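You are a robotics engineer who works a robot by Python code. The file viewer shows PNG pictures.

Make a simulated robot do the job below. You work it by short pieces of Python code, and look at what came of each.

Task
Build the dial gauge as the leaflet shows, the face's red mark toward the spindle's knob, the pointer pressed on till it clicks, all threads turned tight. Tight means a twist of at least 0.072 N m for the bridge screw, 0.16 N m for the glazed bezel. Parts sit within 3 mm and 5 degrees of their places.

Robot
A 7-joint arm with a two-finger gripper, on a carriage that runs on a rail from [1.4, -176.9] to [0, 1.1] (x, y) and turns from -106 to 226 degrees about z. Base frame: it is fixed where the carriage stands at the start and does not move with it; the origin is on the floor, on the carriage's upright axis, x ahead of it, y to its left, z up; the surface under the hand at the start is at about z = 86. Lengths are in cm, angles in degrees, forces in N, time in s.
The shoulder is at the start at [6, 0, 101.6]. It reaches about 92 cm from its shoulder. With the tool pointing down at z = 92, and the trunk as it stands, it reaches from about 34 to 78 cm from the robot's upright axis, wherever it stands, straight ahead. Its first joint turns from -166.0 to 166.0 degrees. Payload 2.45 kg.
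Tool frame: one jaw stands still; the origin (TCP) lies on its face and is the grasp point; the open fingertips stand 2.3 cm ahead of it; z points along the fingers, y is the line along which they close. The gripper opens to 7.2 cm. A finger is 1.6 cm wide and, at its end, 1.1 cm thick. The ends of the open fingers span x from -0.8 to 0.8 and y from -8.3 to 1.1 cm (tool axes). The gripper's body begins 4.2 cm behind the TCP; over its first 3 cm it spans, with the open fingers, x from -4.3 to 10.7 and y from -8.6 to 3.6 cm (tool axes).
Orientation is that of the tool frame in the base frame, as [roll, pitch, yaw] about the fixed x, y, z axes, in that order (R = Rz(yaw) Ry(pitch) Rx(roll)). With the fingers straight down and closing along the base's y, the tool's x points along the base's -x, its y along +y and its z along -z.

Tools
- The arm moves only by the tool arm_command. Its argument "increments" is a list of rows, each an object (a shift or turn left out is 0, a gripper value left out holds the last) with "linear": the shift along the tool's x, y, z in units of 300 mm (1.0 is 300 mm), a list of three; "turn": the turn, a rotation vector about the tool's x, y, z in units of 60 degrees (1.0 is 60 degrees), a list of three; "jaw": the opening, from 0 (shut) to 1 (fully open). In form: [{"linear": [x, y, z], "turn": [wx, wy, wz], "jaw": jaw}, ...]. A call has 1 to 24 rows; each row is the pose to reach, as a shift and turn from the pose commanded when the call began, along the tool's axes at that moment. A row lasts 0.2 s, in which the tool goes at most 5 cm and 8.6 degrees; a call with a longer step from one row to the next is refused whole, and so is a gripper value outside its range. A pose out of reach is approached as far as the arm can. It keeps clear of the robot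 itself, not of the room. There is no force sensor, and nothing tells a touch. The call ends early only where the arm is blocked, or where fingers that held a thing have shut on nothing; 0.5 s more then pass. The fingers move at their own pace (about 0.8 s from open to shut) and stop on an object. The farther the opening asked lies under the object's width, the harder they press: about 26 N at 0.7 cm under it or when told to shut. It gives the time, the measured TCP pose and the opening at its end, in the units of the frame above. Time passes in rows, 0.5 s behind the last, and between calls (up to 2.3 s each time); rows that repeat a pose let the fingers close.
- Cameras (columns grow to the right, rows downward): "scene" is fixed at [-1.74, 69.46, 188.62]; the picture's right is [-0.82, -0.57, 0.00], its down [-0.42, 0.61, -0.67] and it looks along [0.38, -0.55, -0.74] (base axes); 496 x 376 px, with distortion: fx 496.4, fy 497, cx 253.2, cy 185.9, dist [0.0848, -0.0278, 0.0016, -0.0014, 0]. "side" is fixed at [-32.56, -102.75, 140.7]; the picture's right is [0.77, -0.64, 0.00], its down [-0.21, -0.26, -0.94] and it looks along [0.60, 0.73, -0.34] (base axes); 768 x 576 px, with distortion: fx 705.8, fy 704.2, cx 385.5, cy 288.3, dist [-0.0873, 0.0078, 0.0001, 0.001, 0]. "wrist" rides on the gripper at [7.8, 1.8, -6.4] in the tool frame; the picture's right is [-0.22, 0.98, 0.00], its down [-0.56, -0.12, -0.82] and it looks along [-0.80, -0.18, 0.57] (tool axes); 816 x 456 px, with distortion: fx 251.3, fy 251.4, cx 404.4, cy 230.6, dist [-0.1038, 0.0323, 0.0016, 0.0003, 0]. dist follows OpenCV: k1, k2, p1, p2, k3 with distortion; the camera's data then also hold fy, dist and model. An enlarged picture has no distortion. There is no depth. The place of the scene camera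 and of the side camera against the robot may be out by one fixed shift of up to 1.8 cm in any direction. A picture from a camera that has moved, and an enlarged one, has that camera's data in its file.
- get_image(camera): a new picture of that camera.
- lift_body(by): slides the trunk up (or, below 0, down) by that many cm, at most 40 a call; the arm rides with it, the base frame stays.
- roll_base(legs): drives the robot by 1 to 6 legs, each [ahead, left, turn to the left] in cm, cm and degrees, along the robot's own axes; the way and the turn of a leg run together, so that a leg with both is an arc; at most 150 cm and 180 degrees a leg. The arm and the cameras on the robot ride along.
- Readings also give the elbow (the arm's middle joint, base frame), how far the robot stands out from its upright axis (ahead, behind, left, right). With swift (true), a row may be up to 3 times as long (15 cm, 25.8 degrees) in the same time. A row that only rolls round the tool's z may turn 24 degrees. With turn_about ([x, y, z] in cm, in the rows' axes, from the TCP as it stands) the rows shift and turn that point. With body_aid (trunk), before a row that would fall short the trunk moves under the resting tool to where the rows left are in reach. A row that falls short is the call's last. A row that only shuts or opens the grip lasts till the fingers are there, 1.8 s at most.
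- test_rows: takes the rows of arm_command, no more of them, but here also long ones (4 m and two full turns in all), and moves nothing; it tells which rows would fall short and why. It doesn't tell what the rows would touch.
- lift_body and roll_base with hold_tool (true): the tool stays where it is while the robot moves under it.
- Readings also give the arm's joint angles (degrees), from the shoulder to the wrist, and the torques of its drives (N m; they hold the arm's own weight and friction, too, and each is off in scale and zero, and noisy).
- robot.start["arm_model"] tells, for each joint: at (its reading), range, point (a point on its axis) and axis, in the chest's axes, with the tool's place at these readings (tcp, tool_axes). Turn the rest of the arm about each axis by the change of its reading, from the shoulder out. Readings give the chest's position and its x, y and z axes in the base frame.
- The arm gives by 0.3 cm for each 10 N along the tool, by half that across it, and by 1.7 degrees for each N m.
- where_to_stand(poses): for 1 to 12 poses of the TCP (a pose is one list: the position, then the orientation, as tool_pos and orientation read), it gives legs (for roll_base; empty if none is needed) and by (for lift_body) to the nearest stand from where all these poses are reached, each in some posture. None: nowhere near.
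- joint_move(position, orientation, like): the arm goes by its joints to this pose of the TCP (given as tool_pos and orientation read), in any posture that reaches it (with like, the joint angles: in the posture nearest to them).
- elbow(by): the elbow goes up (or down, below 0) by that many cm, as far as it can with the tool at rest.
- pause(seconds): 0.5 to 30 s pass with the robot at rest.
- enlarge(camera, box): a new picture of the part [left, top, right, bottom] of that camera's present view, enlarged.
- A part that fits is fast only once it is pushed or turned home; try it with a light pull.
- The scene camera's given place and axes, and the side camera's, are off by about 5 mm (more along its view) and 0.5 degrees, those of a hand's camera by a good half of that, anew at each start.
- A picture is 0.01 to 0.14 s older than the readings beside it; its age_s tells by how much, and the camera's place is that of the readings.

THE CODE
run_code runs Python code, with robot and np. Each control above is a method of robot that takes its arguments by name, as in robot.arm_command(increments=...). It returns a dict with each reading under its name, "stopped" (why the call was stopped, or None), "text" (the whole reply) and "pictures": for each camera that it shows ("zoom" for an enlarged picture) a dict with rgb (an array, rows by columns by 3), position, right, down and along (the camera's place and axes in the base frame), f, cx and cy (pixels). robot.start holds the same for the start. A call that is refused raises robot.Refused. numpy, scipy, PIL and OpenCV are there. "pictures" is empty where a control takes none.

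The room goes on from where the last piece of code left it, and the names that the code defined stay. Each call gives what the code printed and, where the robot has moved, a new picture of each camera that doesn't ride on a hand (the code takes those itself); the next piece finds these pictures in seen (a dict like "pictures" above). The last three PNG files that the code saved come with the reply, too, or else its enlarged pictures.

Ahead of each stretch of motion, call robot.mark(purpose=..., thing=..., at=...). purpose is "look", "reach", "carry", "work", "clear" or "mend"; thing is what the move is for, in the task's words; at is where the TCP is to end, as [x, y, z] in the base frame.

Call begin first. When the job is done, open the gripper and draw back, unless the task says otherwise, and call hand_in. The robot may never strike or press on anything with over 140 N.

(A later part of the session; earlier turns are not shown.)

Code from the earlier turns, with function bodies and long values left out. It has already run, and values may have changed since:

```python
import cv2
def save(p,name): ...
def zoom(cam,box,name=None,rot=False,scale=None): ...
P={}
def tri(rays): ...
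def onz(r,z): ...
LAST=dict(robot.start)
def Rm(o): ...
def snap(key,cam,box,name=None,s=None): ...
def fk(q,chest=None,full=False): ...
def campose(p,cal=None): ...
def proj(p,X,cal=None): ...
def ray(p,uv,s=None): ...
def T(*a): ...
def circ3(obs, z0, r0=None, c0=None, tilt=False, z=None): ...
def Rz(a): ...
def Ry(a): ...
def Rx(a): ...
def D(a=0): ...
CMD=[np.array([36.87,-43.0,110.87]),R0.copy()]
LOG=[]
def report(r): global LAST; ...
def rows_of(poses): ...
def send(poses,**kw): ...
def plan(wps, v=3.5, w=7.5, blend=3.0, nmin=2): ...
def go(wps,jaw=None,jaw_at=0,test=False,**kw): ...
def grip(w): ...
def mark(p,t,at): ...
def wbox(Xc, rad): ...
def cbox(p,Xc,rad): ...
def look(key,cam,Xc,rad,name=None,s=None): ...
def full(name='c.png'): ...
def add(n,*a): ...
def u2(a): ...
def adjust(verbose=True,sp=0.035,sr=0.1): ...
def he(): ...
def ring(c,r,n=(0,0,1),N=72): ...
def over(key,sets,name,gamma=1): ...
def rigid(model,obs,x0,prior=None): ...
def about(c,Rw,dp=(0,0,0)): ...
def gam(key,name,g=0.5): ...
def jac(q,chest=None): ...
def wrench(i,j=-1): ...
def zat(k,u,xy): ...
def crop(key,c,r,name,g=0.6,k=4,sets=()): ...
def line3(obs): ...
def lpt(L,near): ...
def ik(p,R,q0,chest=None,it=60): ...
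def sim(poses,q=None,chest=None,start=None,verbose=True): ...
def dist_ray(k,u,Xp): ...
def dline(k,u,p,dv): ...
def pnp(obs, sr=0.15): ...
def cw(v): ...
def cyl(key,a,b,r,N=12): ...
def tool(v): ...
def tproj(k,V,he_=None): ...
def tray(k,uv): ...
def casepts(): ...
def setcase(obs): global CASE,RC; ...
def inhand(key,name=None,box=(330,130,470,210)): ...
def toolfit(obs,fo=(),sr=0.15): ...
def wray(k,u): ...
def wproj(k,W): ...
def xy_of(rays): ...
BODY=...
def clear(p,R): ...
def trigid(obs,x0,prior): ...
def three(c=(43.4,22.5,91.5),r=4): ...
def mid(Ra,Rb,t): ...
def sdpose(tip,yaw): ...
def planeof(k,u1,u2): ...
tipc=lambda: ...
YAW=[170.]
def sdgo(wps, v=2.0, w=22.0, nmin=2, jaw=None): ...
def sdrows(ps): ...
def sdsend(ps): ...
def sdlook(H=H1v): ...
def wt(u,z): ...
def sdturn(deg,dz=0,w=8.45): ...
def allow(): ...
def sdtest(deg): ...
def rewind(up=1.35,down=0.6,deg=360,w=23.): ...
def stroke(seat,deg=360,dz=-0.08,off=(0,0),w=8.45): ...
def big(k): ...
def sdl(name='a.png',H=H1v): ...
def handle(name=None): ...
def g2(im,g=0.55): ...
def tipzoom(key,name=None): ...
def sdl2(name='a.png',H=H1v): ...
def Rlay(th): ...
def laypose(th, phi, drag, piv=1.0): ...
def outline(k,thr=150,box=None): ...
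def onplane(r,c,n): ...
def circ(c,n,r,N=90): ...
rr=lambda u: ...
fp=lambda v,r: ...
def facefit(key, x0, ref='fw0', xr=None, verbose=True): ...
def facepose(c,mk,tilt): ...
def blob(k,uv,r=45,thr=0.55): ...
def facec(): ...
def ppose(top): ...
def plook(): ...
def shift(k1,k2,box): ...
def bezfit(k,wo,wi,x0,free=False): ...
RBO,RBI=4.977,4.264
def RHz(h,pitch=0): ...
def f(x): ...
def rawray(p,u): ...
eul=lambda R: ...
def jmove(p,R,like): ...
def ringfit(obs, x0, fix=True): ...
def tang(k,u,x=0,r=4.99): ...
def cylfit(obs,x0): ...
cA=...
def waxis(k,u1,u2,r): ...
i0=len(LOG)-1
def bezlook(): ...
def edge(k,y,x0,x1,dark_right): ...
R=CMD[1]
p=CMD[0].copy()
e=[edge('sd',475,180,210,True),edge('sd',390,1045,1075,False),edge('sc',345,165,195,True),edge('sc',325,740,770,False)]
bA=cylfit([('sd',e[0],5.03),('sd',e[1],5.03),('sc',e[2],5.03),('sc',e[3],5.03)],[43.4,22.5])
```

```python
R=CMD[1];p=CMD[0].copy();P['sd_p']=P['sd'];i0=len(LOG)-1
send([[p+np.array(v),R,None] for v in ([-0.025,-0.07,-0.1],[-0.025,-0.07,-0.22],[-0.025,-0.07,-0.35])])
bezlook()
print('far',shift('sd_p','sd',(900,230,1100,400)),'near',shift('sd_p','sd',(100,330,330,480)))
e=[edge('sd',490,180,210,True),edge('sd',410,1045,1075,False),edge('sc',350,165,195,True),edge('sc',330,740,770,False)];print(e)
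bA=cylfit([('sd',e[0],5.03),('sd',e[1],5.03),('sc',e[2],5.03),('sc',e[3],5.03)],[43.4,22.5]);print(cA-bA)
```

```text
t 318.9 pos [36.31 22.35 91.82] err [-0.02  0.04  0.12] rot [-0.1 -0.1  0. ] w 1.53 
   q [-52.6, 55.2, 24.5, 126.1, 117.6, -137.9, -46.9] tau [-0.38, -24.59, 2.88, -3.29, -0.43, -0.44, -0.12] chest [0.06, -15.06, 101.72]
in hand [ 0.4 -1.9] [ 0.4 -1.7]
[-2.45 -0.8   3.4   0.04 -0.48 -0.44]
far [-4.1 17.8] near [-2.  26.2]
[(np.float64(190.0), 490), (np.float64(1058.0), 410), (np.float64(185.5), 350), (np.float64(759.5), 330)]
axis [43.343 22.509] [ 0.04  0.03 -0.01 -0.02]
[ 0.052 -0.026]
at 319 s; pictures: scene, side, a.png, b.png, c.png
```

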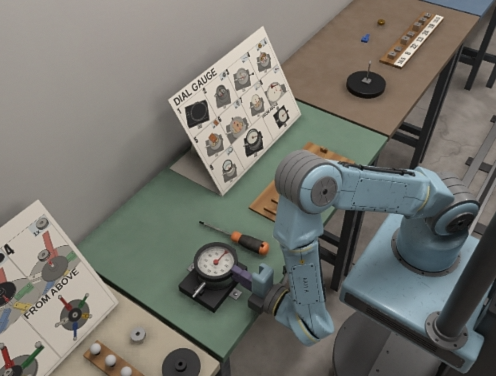

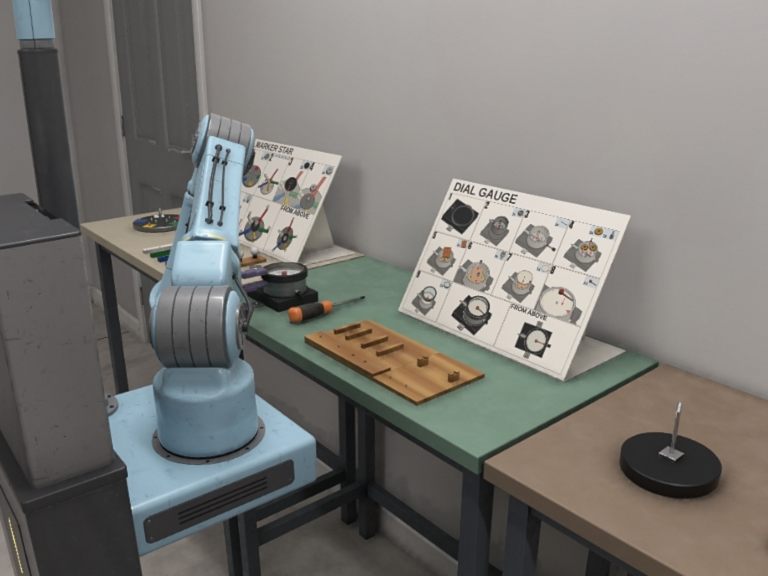

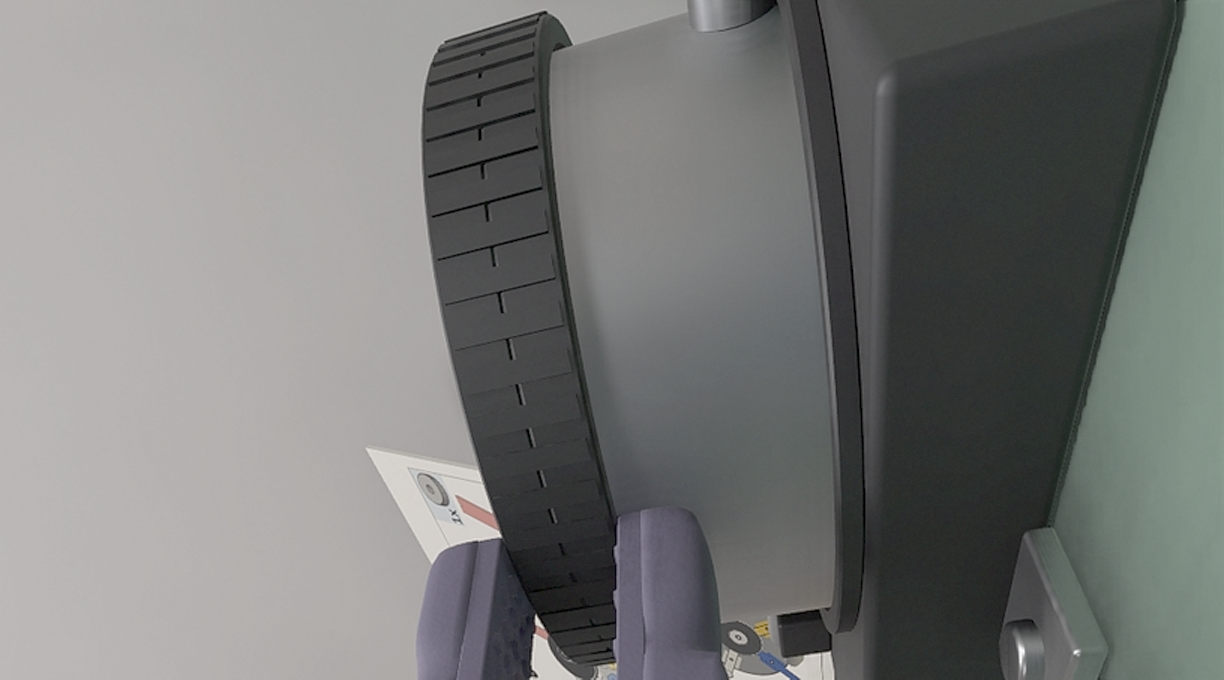

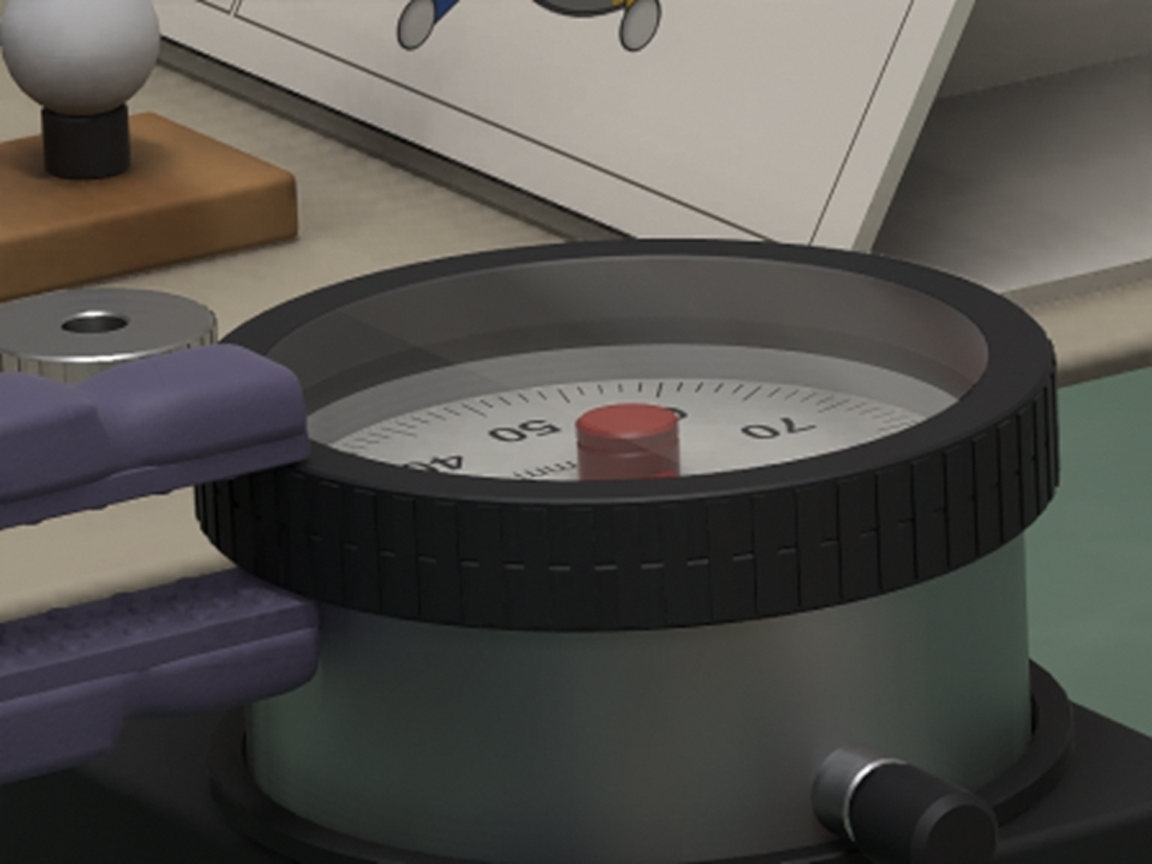

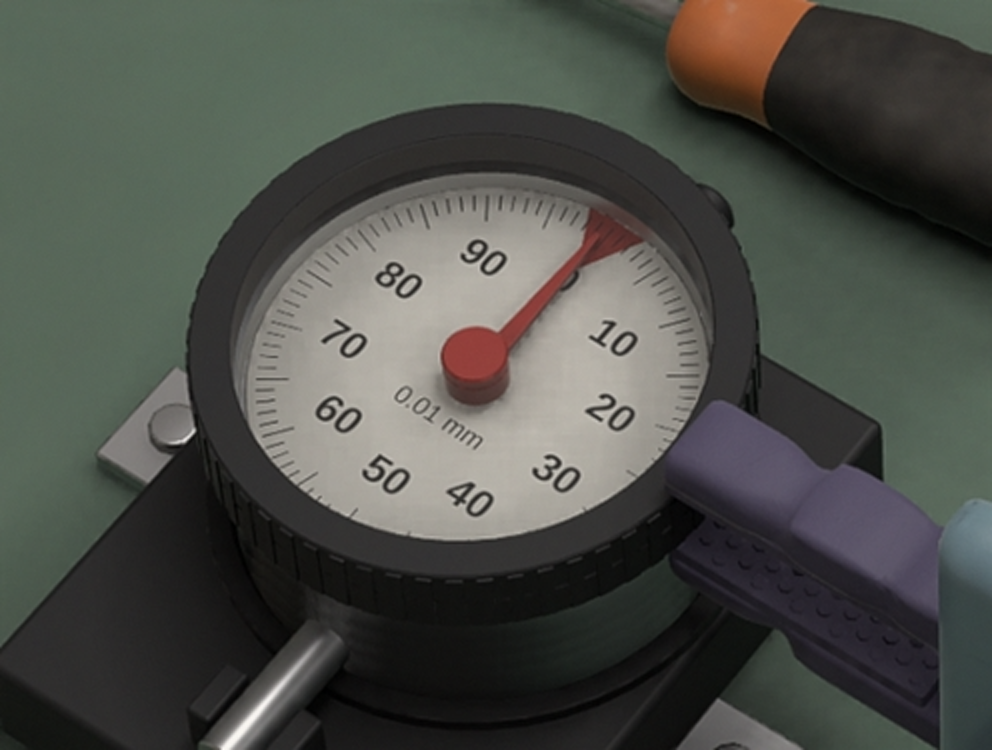

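```python
cB=np.array([43.36,22.5,93.2])
TIP=np.array([0,-3.6,2.3])
HB=np.vstack([np.array(v,float) for v in BODY.values()]+[np.array([[sx*.8,y,2.3] for sx in (-1,1) for y in (1.1,-8.3)])])
p=CMD[0].copy()
for (pa,pit),ze in [((np.array([35.5,22.4,101]),25),5.0),((np.array([38,22.4,101]),50),4.0)]:
    wps=[(p+[-1.5,0,-0.1],RHz(0)),(p+[-2.2,0,4],RHz(0,3)),(pa,RHz(0,pit))]
    qa=sim(wps)
    pe,Re=sdpose(cB+[0,0,ze],176)
    qb=ik(pe,Re,[-40,33,5,100,-18,58,-160],it=200);print(qb.round(0))
    for t in np.linspace(0,1,9):
        pp,R,fr=fk(qa+(qb-qa)*t,None,True);W=pp+HB@R.T
        print(round(t,2),pp.round(1),R[:,2].round(2),'lowest',W[:,2].min().round(1),'wrist',fr[5].round(0))
print('same branch');sim([(p+[-1.5,0,-0.1],RHz(0)),(p+[-2.2,0,4],RHz(0,3)),(np.array([38,24,101]),mid(RHz(0),D(10),0.5)),sdpose(cB+[0,0,1],10),sdpose(cB,-80),sdpose(cB,-170),sdpose(cB,-260),sdpose(cB,-350)])
```

```text
[34.825 22.315 91.6  ] [ -55.   55.   24.  127.  120. -138.  -45.] elbow [ 25.  15. 122.] wrist [17. 22. 92.] 
[34.125 22.315 95.7  ] [ -50.   49.   31.  129.  120. -135.  -53.] elbow [ 25.  11. 126.] wrist [16. 22. 97.] 
[ 35.5  22.4 101. ] [ -25.   44.   62.  127.  115. -117.  -86.] elbow [ 31.   1. 130.] wrist [ 19.  22. 109.] 
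[ -42.   28.    1.  100.  -17.   60. -149.]
0.0 [ 35.5  22.4 101. ] [ 0.91  0.   -0.42] lowest 99.0 wrist [ 19.  22. 109.]
0.12 [37.5 26.  99.2] [ 0.86  0.15 -0.49] lowest 97.0 wrist [ 22.  23. 108.]
0.25 [39.  30.  98.3] [ 0.77  0.34 -0.53] lowest 95.6 wrist [ 25.  24. 108.]
0.38 [39.8 33.3 98.1] [ 0.64  0.52 -0.57] lowest 95.4 wrist [ 28.  24. 108.]
0.5 [39.9 35.  98. ] [ 0.47  0.62 -0.63] lowest 95.5 wrist [ 31.  24. 109.]
0.62 [39.8 34.4 97.7] [ 0.29  0.63 -0.73] lowest 95.2 wrist [ 35.  23. 111.]
0.75 [40.2 31.3 97.5] [ 0.14  0.51 -0.85] lowest 95.0 wrist [ 38.  22. 113.]
0.88 [41.4 25.9 98.2] [ 0.05  0.29 -0.96] lowest 95.7 wrist [ 41.  21. 116.]
1.0 [ 43.1  18.9 100.5] [ 0. -0. -1.] lowest 98.2 wrist [ 43.  19. 119.]
[34.825 22.315 91.6  ] [ -55.   55.   24.  127.  120. -138.  -45.] elbow [ 25.  15. 122.] wrist [17. 22. 92.] 
[34.125 22.315 95.7  ] [ -50.   49.   31.  129.  120. -135.  -53.] elbow [ 25.  11. 126.] wrist [16. 22. 97.] 
[ 38.   22.4 101. ] [  -9.   52.   80.  118.  120. -105. -111.] elbow [ 37.  -6. 126.] wrist [ 26.  22. 115.] 
[ -42.   29.    1.  101.  -16.   59. -149.]
0.0 [ 38.   22.4 101. ] [ 0.64  0.   -0.77] lowest 98.5 wrist [ 26.  22. 115.]
0.12 [39.7 27.  99.2] [ 0.65  0.19 -0.73] lowest 96.7 wrist [ 28.  24. 113.]
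0.25 [41.  31.3 98.5] [ 0.62  0.39 -0.68] lowest 96.0 wrist [ 30.  24. 111.]
0.38 [41.4 34.6 98.3] [ 0.53  0.56 -0.64] lowest 95.6 wrist [ 32.  24. 110.]
0.5 [40.9 36.1 98. ] [ 0.38  0.66 -0.65] lowest 95.5 wrist [ 34.  24. 110.]
0.62 [40.4 35.3 97.3] [ 0.21  0.66 -0.72] lowest 94.8 wrist [ 37.  23. 110.]
0.75 [40.4 31.9 96.8] [ 0.08  0.53 -0.84] lowest 94.2 wrist [ 39.  22. 112.]
0.88 [41.4 26.2 97.2] [ 0.01  0.3  -0.95] lowest 94.6 wrist [ 41.  21. 114.]
1.0 [43.1 18.9 99.5] [ 0. -0. -1.] lowest 97.2 wrist [ 43.  19. 118.]
same branch
[34.825 22.315 91.6  ] [ -55.   55.   24.  127.  120. -138.  -45.] elbow [ 25.  15. 122.] wrist [17. 22. 92.] 
[34.125 22.315 95.7  ] [ -50.   49.   31.  129.  120. -135.  -53.] elbow [ 25.  11. 126.] wrist [16. 22. 97.] 
[ 38  24 101] [ -28.   44.   57.  107.  135. -109.  -71.] elbow [ 31.   2. 130.] wrist [ 26.  29. 113.] 
[42.735 26.045 96.5  ] [-10.  57.  70.  92. 149. -86. -74.] elbow [ 40.  -5. 122.] wrist [ 43.  26. 115.] 
[46.905 23.125 95.5  ] [-16.  47.  45.  90. 162. -69.  -9.] elbow [ 35.  -4. 128.] wrist [ 47.  23. 114.] 
[43.985 18.955 95.5  ] [-27.  34.  21. 102. 178. -54.  60.] elbow [ 28.  -2. 133.] wrist [ 44.  19. 114.] LIMIT
[39.815 21.875 95.5  ] [-50.  32.  -3. 104. 196. -52. 139.] elbow [ 22.   4. 134.] wrist [ 40.  22. 114.] LIMIT
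[42.735 26.045 95.5  ] [-64.  40. -25.  92. 216. -61. 219.] elbow [ 20.  10. 131.] wrist [ 43.  26. 114.] LIMIT
at 319 s; pictures: none, as the robot has not moved
```

```python
P['sd_p']=P['sd'];p=CMD[0].copy();R=CMD[1]
pa=np.array([35.5,22.4,102.3])
mark('clear','glazed bezel',pa)
send([[p,R,2.8],[p+[-0.25,0,-0.12],R,None],[p+[-1.2,0,-0.12],R,None]])
look('sd','side',(42.8,22.5,92.5),5,'b.png');snap('w2','wrist',(300,20,500,215));save(g2(big('w2'),0.6),'a.png')
print('bezel moved',shift('sd_p','sd',(900,230,1100,600)),shift('sd_p','sd',(400,450,800,680)))
go([(p+[-2.2,0,4],RHz(0,3)),(pa,RHz(0,25))],jaw=7.2,jaw_at=0.5)
look('sc','scene',(42.8,22.5,92.5),6.5,'c.png')
```

```text
t 320.2 pos [35.09 22.34 91.57] err [-0.03  0.03 -0.01] rot [-0.1 -0.1  0.1] w 2.84 
   q [-55.0, 55.0, 23.4, 126.8, 119.4, -137.5, -45.6] tau [0.22, -25.54, 3.1, -2.46, 0.05, -0.72, -0.01] chest [0.07, -15.05, 101.71]
bezel moved [ 1.8 -0.5] [ 1.8 -0.4]
t 321.9 pos [ 35.62  22.5  102.27] err [ 0.12  0.1  -0.03] rot [-0.  -0.3 -0.1] w 7.21 
   q [-24.9, 42.5, 63.1, 126.1, 115.7, -117.3, -87.6] tau [-0.13, -21.83, 5.08, -6.1, -0.91, -0.92, -0.12] chest [0.06, -15.07, 101.57]
at 322 s; pictures: scene, side, b.png, a.png, c.png
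```

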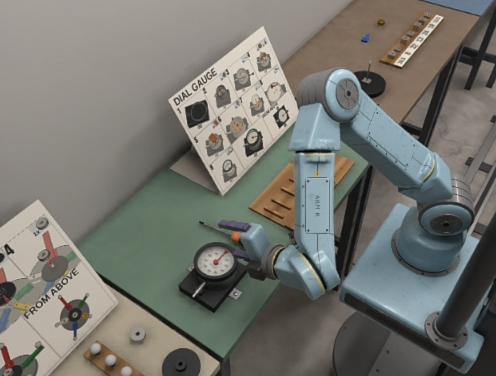

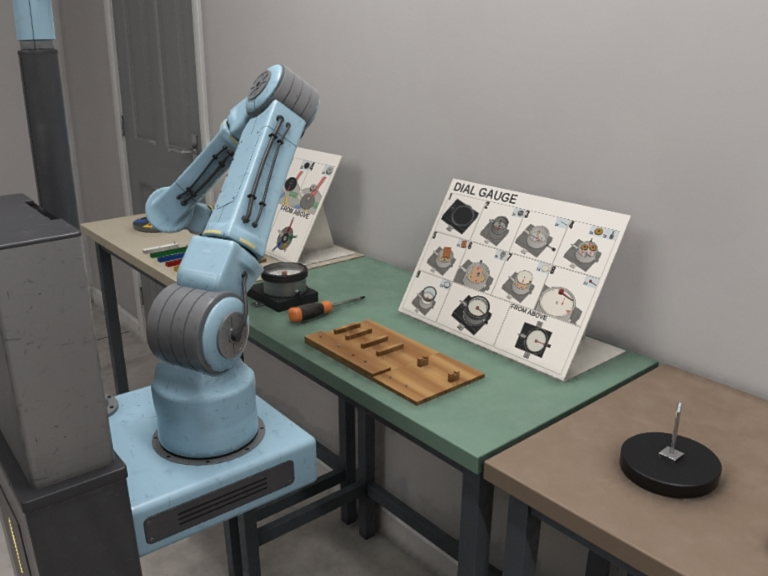

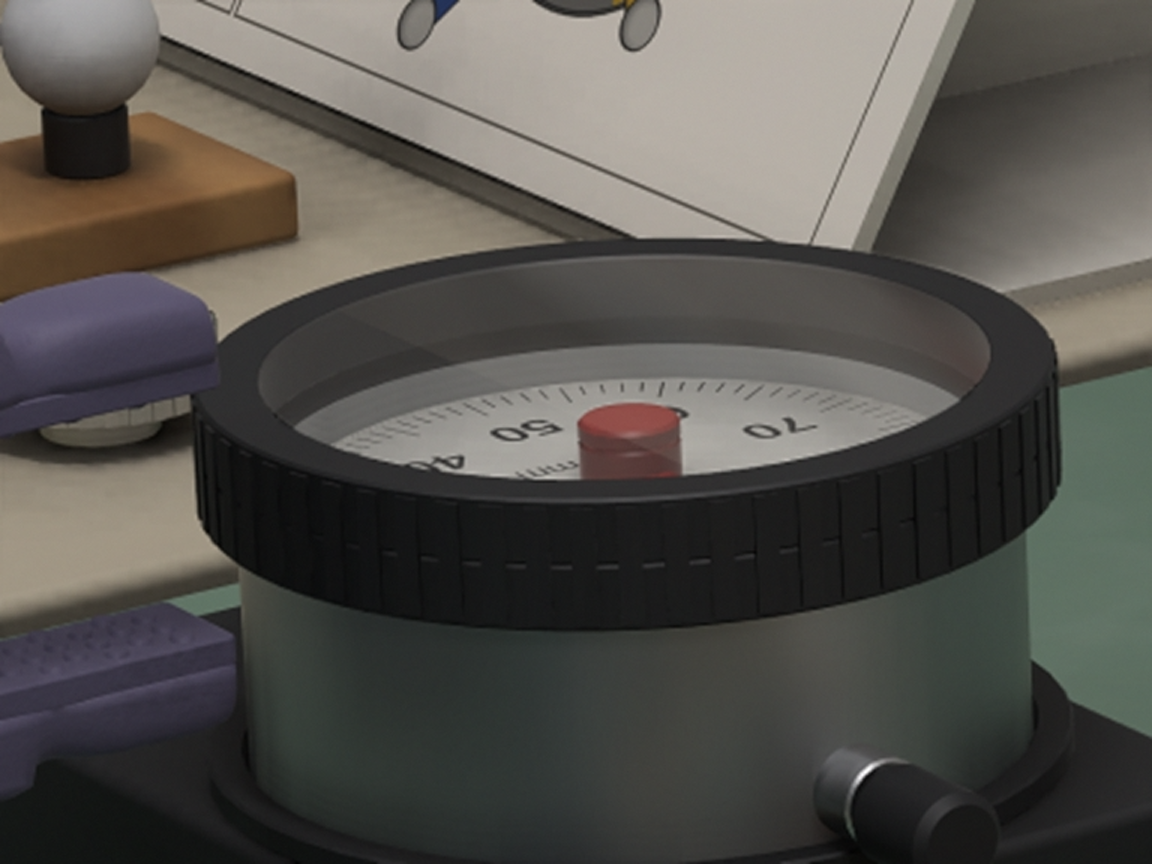

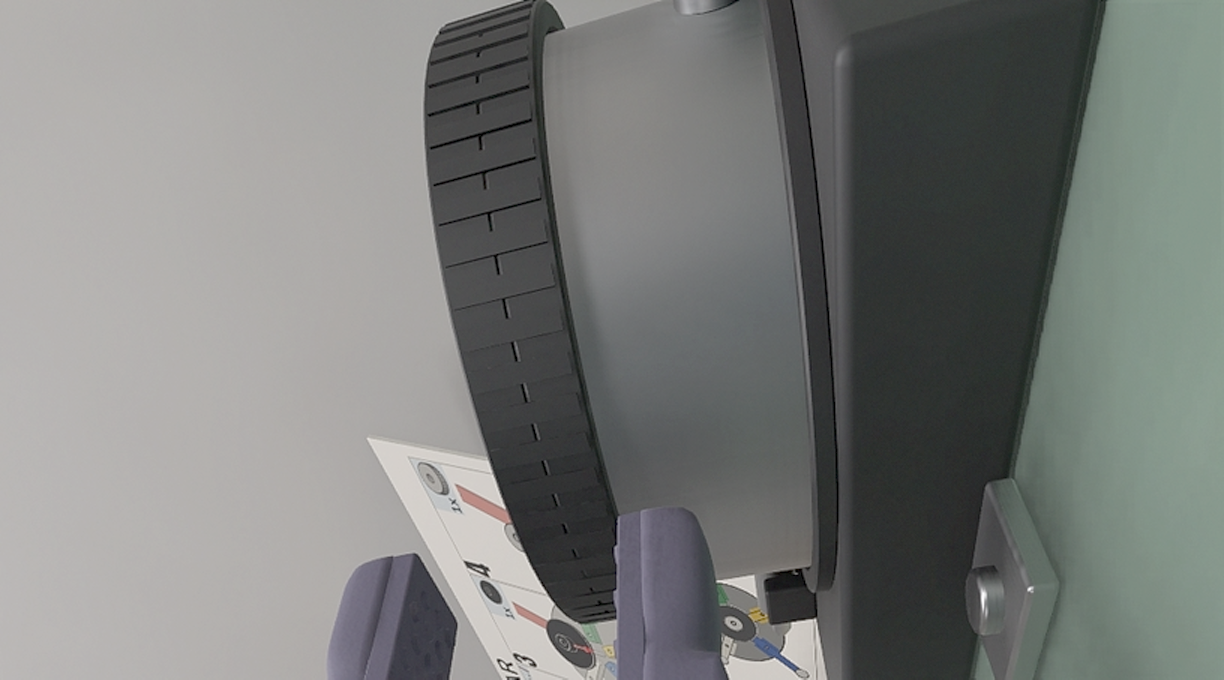

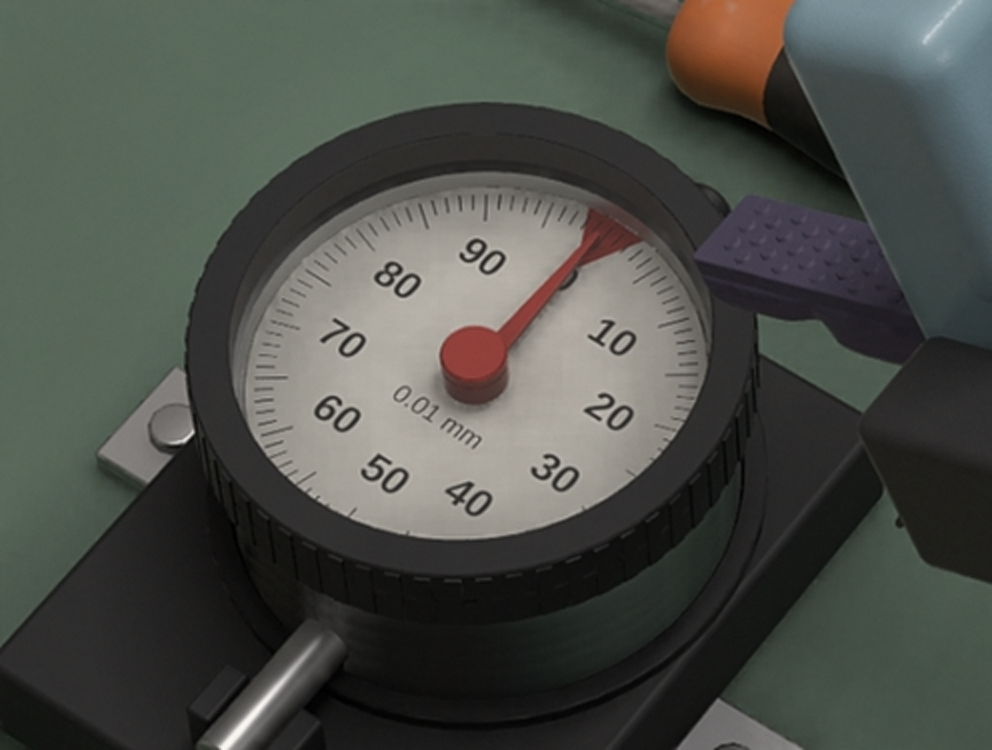

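```python
Bm=ringfit([('sd',[(259,381),(310,322),(450,274),(650,254),(850,272),(960,313),(990,352),(930,414),(800,457),(620,480),(450,474),(310,437)],RBI,0),
 ('sd',[(650,238),(450,257),(850,250),(1000,299),(300,299),(600,503),(400,493),(850,472)],RBO,0),
 ('sc',[(229,345),(265,235),(350,163),(480,132),(600,155),(680,228),(713,335),(660,463),(570,522),(460,540),(350,515),(265,445)],RBI,0),
 ('sc',[(490,102),(340,134),(640,141),(240,214)],RBO,0)],[43.3,22.5,93.2])
P['sd_b0']=P['sd'];P['sc_b0']=P['sc']
cB=np.array([43.38,22.49,93.2])
pe,Re=sdpose(cB+[0,0,6],185)
qb=ik(pe,Re,[-40,28,4,100,-18,60,-160],it=200);print(qb.round(0));qa=np.array(LAST['joint angles'])
for t in np.linspace(0,1,7):
    pp,R=fk(qa+(qb-qa)*t);print(pp.round(1),(pp+HB@R.T)[:,2].min().round(1))
mark('reach','glazed bezel',sdpose(cB,185)[0])
jmove(pe,Re,qb);YAW[0]=185.
sdsend([(cB+[0,0,z],185.) for z in (4.8,2.8,1.2,0.5)]);allow()
def twlook():
    snap('w2','wrist',(170,20,500,230),'a.png')
    look('sd','side',(42.8,22.5,92.5),5,'b.png');look('sc','scene',(42.8,22.5,92.5),6.5,'c.png')
twlook()
```

```text
ring [43.383 22.504 93.204] 0.16 0.062
[ -40.   28.    3.   98.  -19.   63. -159.]
[ 35.3  22.6 102.2] 100.2
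[ 38.   27.8 100.1] 97.8
[39.7 33.  99.6] 97.0
[40.  35.7 99.6] 97.2
[40.1 34.3 99.1] 96.6
[41.3 28.3 99. ] 96.4
[ 43.7  18.9 101.5] 99.2
t 328.2 pos [ 43.72  19.   101.44] err [ 0.03  0.1  -0.06] rot [0.19 0.12 0.2 ] w 7.21 
   q [-37.8, 28.0, 6.2, 98.6, -20.3, 62.8, -157.0] tau [-0.29, -24.87, 1.96, -10.02, 0.08, 0.04, -0.12] chest [0.07, -15.07, 101.62]
clock: 328.2
t 329.5 pos [43.66 19.04 96.02] err [-0.03  0.14  0.02] rot [0.19 0.12 0.1 ] w 7.21 
   q [-39.2, 32.1, 4.4, 102.3, -17.0, 53.4, -154.4] tau [-0.23, -25.09, 1.72, -9.38, 0.28, -0.2, -0.06] chest [0.05, -15.08, 101.62]
["joints allow a turn about the tool's z of: [360.0, -50.0]"]
at 329 s; pictures: scene, side, a.png, b.png, c.png
```

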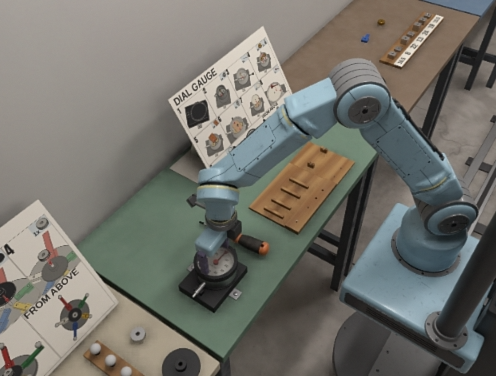

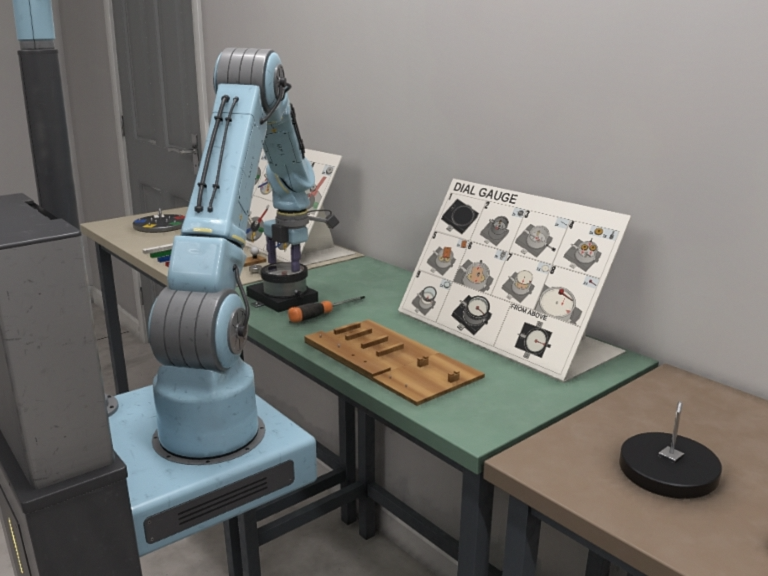

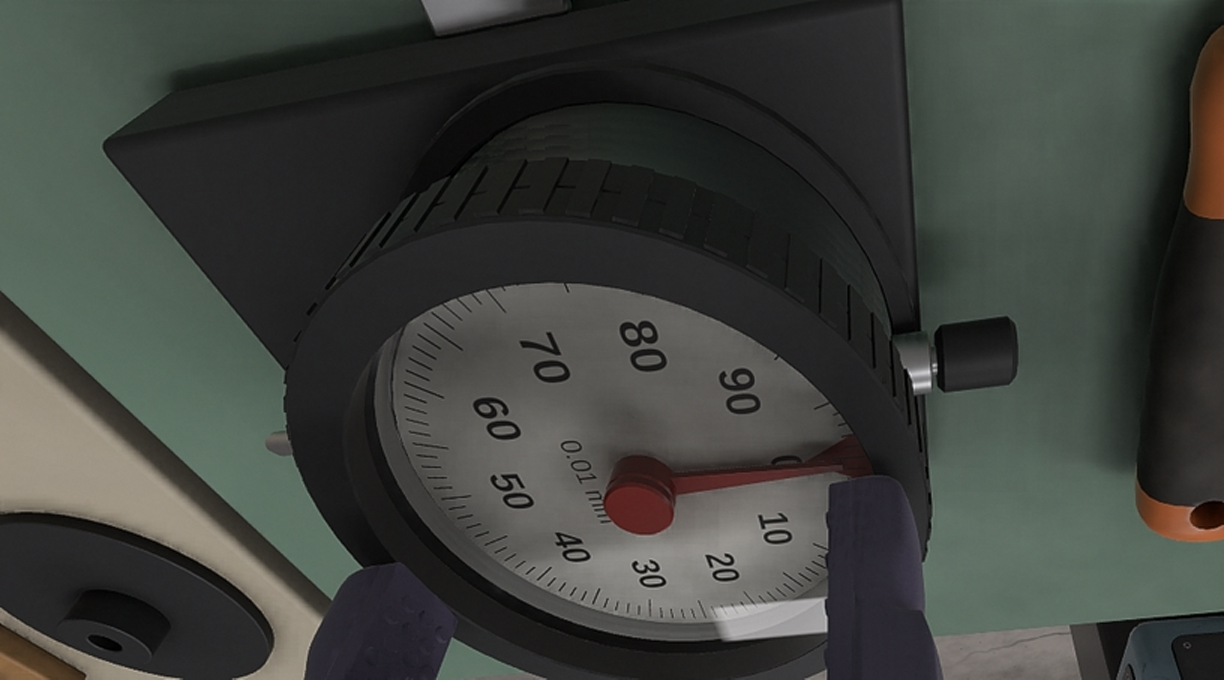

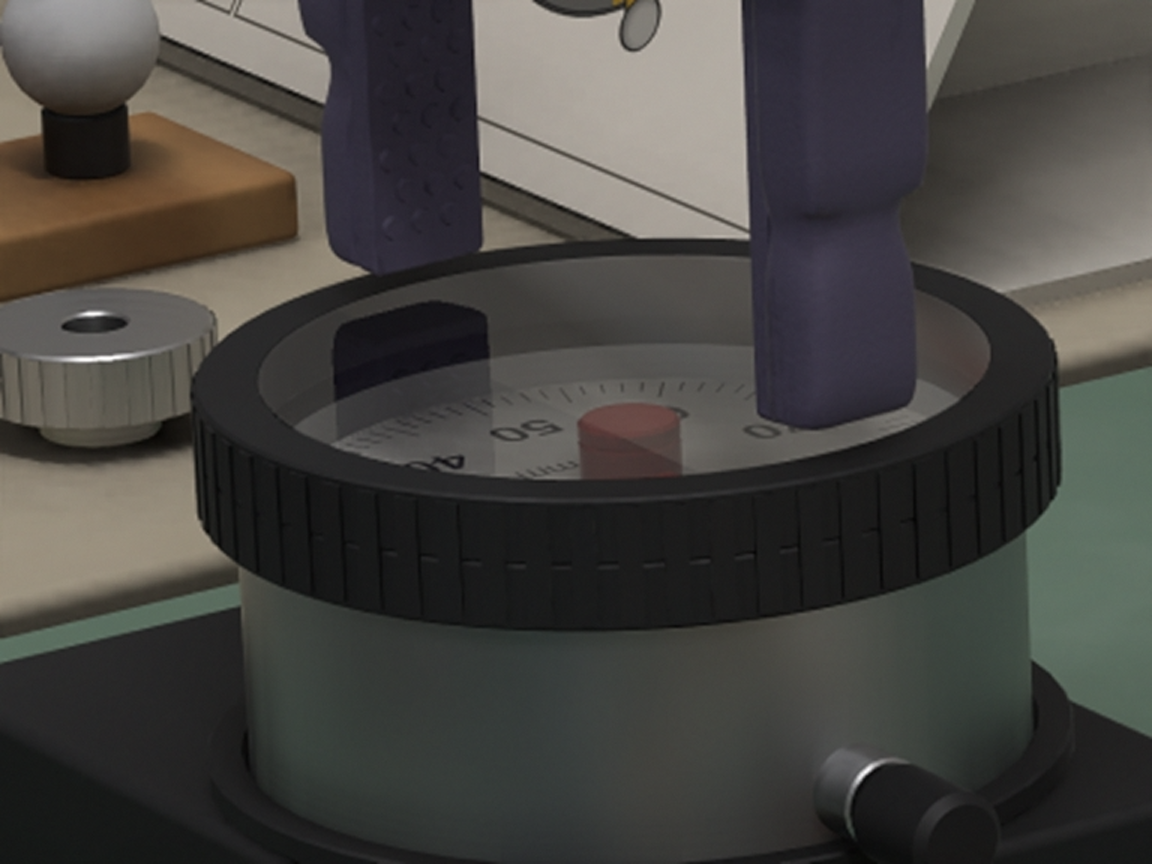

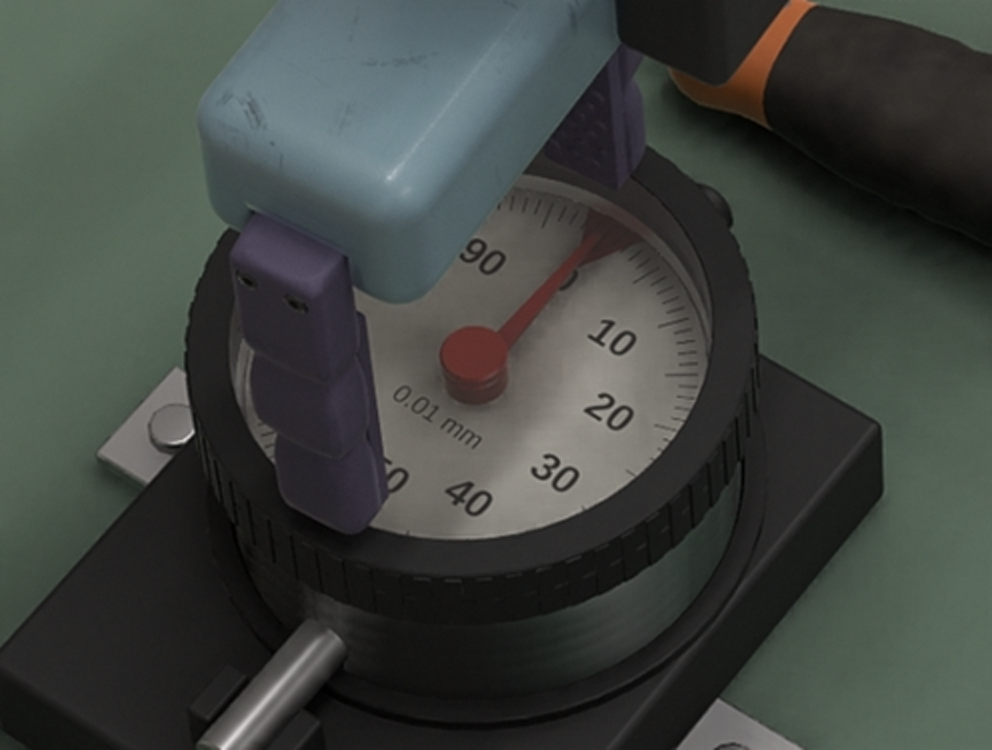

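```python
c1,e1=T('sd',(376,276),'sc',(388,497));c2,e2=T('sd',(758,413),'sc',(617,188));mm=(c1+c2)/2+0.745*CMD[1][:,0];print(c1,e1,c2,e2,mm,tipc())
off=mm-tipc();print(off)
seat=np.r_[Bm[:2]-0.5*off[:2],Bm[2]-off[2]-0.33]
i0=len(LOG)-1
mark('work','glazed bezel',sdpose(seat,95)[0])
t=tipc()
sdsend([(np.r_[seat[:2],t[2]+(seat[2]-t[2])*f],185.) for f in (0.35,0.7,1.0)]);print(wrench(i0))
snap('k0','wrist',(170,20,500,230));look('sd_b1','side',(42.8,22.5,92.5),5)
sdturn(90,-0.05);print(wrench(i0))
twlook()
def bz(k='sd'):
    im=big(k).mean(2);out=[]
    for x in (420,600,780):
        g=np.diff(cv2.GaussianBlur(im[590:700,x-15:x+15].mean(1)[:,None],(0,0),1)[:,0]);i=np.argmax(g);out.append(590.5+i+0.5*(g[i-1]-g[i+1])/(g[i-1]-2*g[i]+g[i+1]))
    return np.array(out)
def twrep(): print('sunk',((bz()-bz('sd_b0'))/80).round(3),'knurl shift',shift('k0','w2',(480,165,760,225)),'yaw',YAW[0])
twrep()
```

```text
[42.286 26.235 93.605] [0.012, 0.012] [42.92  18.851 93.649] [0.015, 0.015] [43.345 22.608 93.627] [43.38 22.49 93.7 ]
[-0.035  0.118 -0.073]
t 330.3 pos [43.67 18.83 95.65] err [-0.04 -0.03  0.4 ] rot [0.2  0.02 0.1 ] w 7.21 
   q [-39.1, 32.5, 4.4, 102.4, -17.0, 52.7, -154.1] tau [-0.18, -19.58, 1.17, -5.84, 0.35, -0.14, -0.17] chest [0.17, -15.07, 101.57]
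[ 1.28  2.59 11.33 -0.55  0.03 -0.11]
t 333.1 pos [39.86 22.13 95.49] err [ 0.05 -0.    0.29] rot [ 0.03 -0.3  -0.  ] w 7.21 
   q [-62.3, 33.3, -19.9, 103.4, 0.9, 53.5, -74.5] tau [-1.13, -19.08, 0.18, -7.72, 0.21, -0.55, -0.09] chest [0.17, -15.08, 101.54]
[-4.99 -1.36 11.06  0.17 -0.49 -0.01]
sunk [0.043 0.048 0.036] knurl shift [ 6.4 -8.6] yaw 95.0
at 333 s; pictures: scene, side, a.png, b.png, c.png
```

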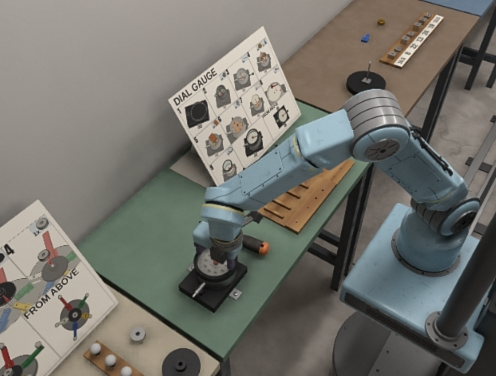

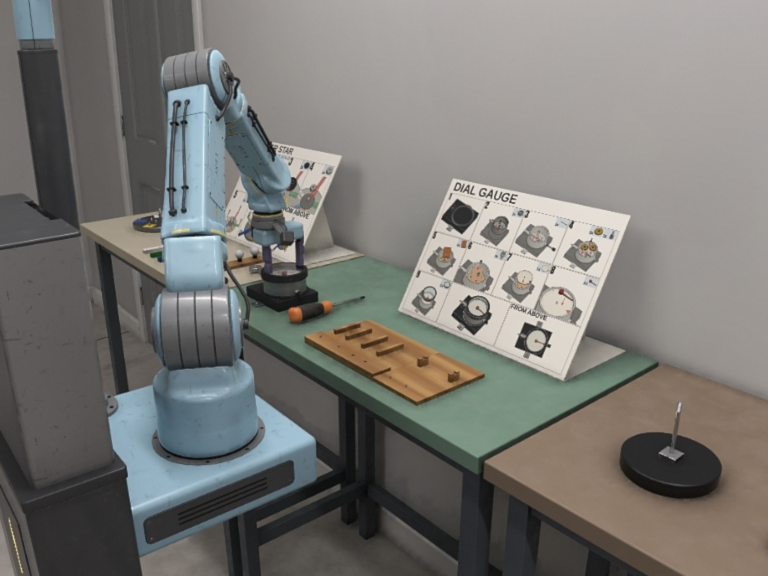

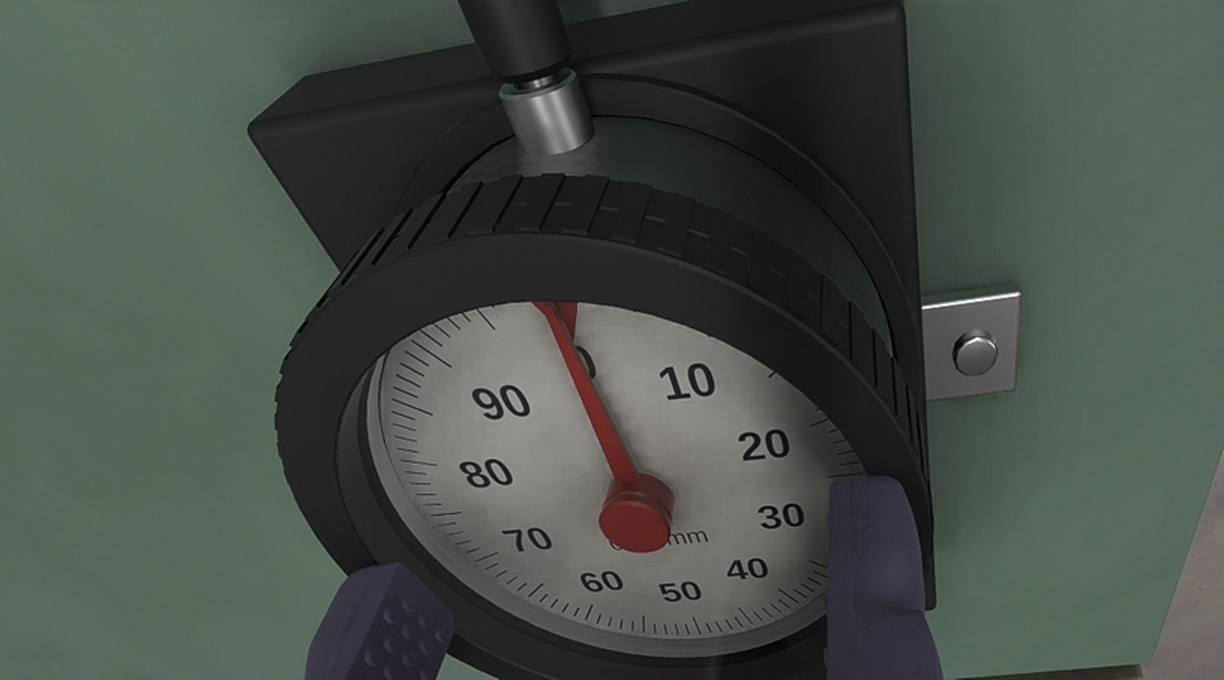

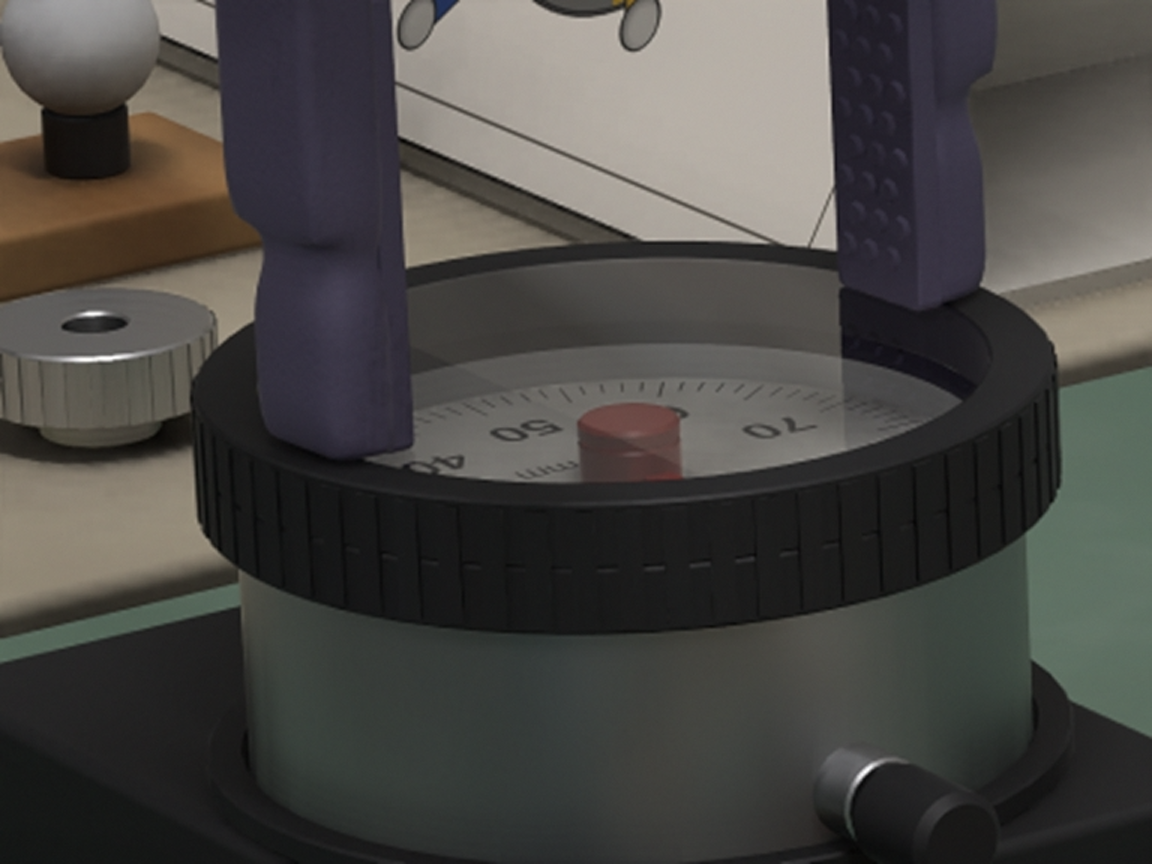

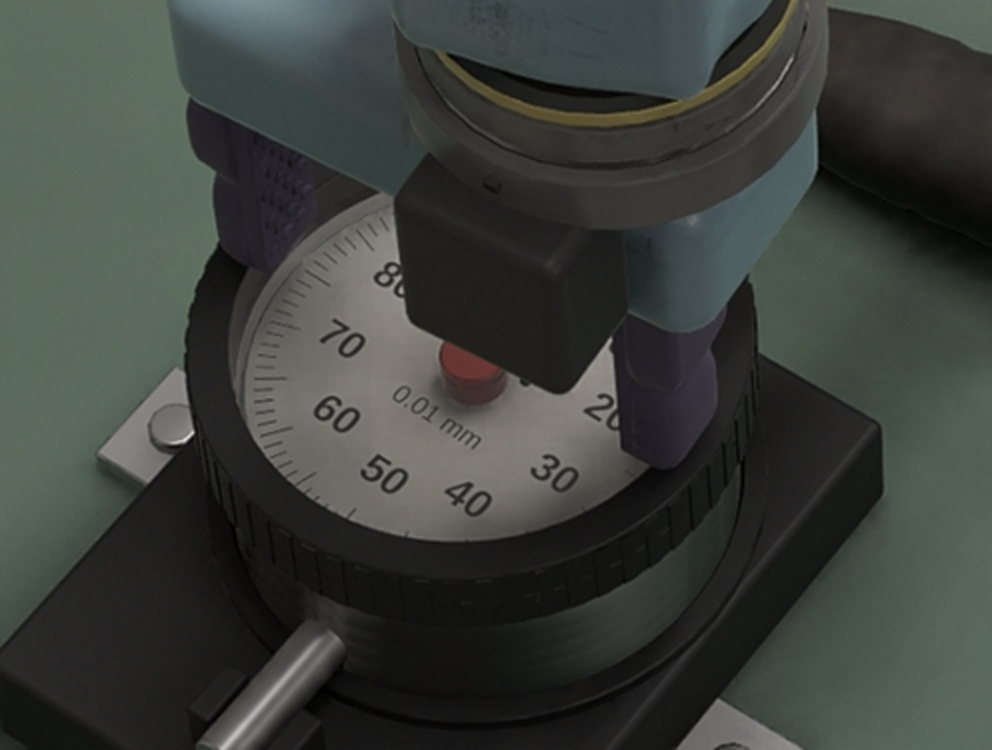

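```python
sim([sdpose(tipc(),y) for y in (30,-40,-110,-175)])
mark('work','glazed bezel',sdpose(tipc(),-175)[0])
for k in range(2):
    sdturn(135,-0.057);print(wrench(i0))
    look('sd','side',(42.8,22.5,92.5),5);print('sunk',((bz()-bz('sd_b0'))/80).round(3))
    if LAST['joint torques'][6]>0.2: break
twlook();allow()
```

```text
[41.601 25.562 95.196] [-73.  42. -38.  95.  13.  63. -23.] elbow [ 17.  12. 130.] wrist [ 42.  26. 113.] 
[45.715 25.202 95.196] [-78.  52. -57.  89.  25.  76.  29.] elbow [ 16.  17. 125.] wrist [ 46.  25. 113.] 
[46.784 21.213 95.196] [-82.  61. -75.  94.  35.  89.  80.] elbow [ 15.  20. 120.] wrist [ 47.  21. 113.] 
[43.715 18.858 95.196] [-88.  72. -91. 103.  39. 105. 128.] elbow [ 11.  23. 114.] wrist [ 44.  19. 113.] 
t 336.8 pos [45.67 25.13 95.49] err [-0.04 -0.07  0.35] rot [-0.09  0.2   0.3 ] w 7.21 
   q [-78.1, 52.1, -56.6, 88.8, 24.8, 76.9, 28.9] tau [-0.09, -22.42, -3.39, -4.98, 0.14, -0.22, -0.09] chest [0.16, -15.07, 101.52]
[ 7.59 16.33  1.35 -2.68  1.52  0.03]
sunk [0.075 0.084 0.079]
t 340.6 pos [43.55 18.9  95.51] err [-0.16  0.04  0.43] rot [ 0.13 -0.29  0.  ] w 7.21 
   q [-88.2, 72.2, -91.0, 102.6, 39.5, 105.1, 127.5] tau [0.23, -22.18, -4.55, -1.64, 0.16, 0.13, -0.05] chest [0.0, -15.13, 101.56]
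[23.93 22.51 -3.31 -3.99  4.22  0.08]
sunk [0.138 0.152 0.148]
["joints allow a turn about the tool's z of: [90.0, -360.0]"]
at 341 s; pictures: scene, side, a.png, b.png, c.png
```

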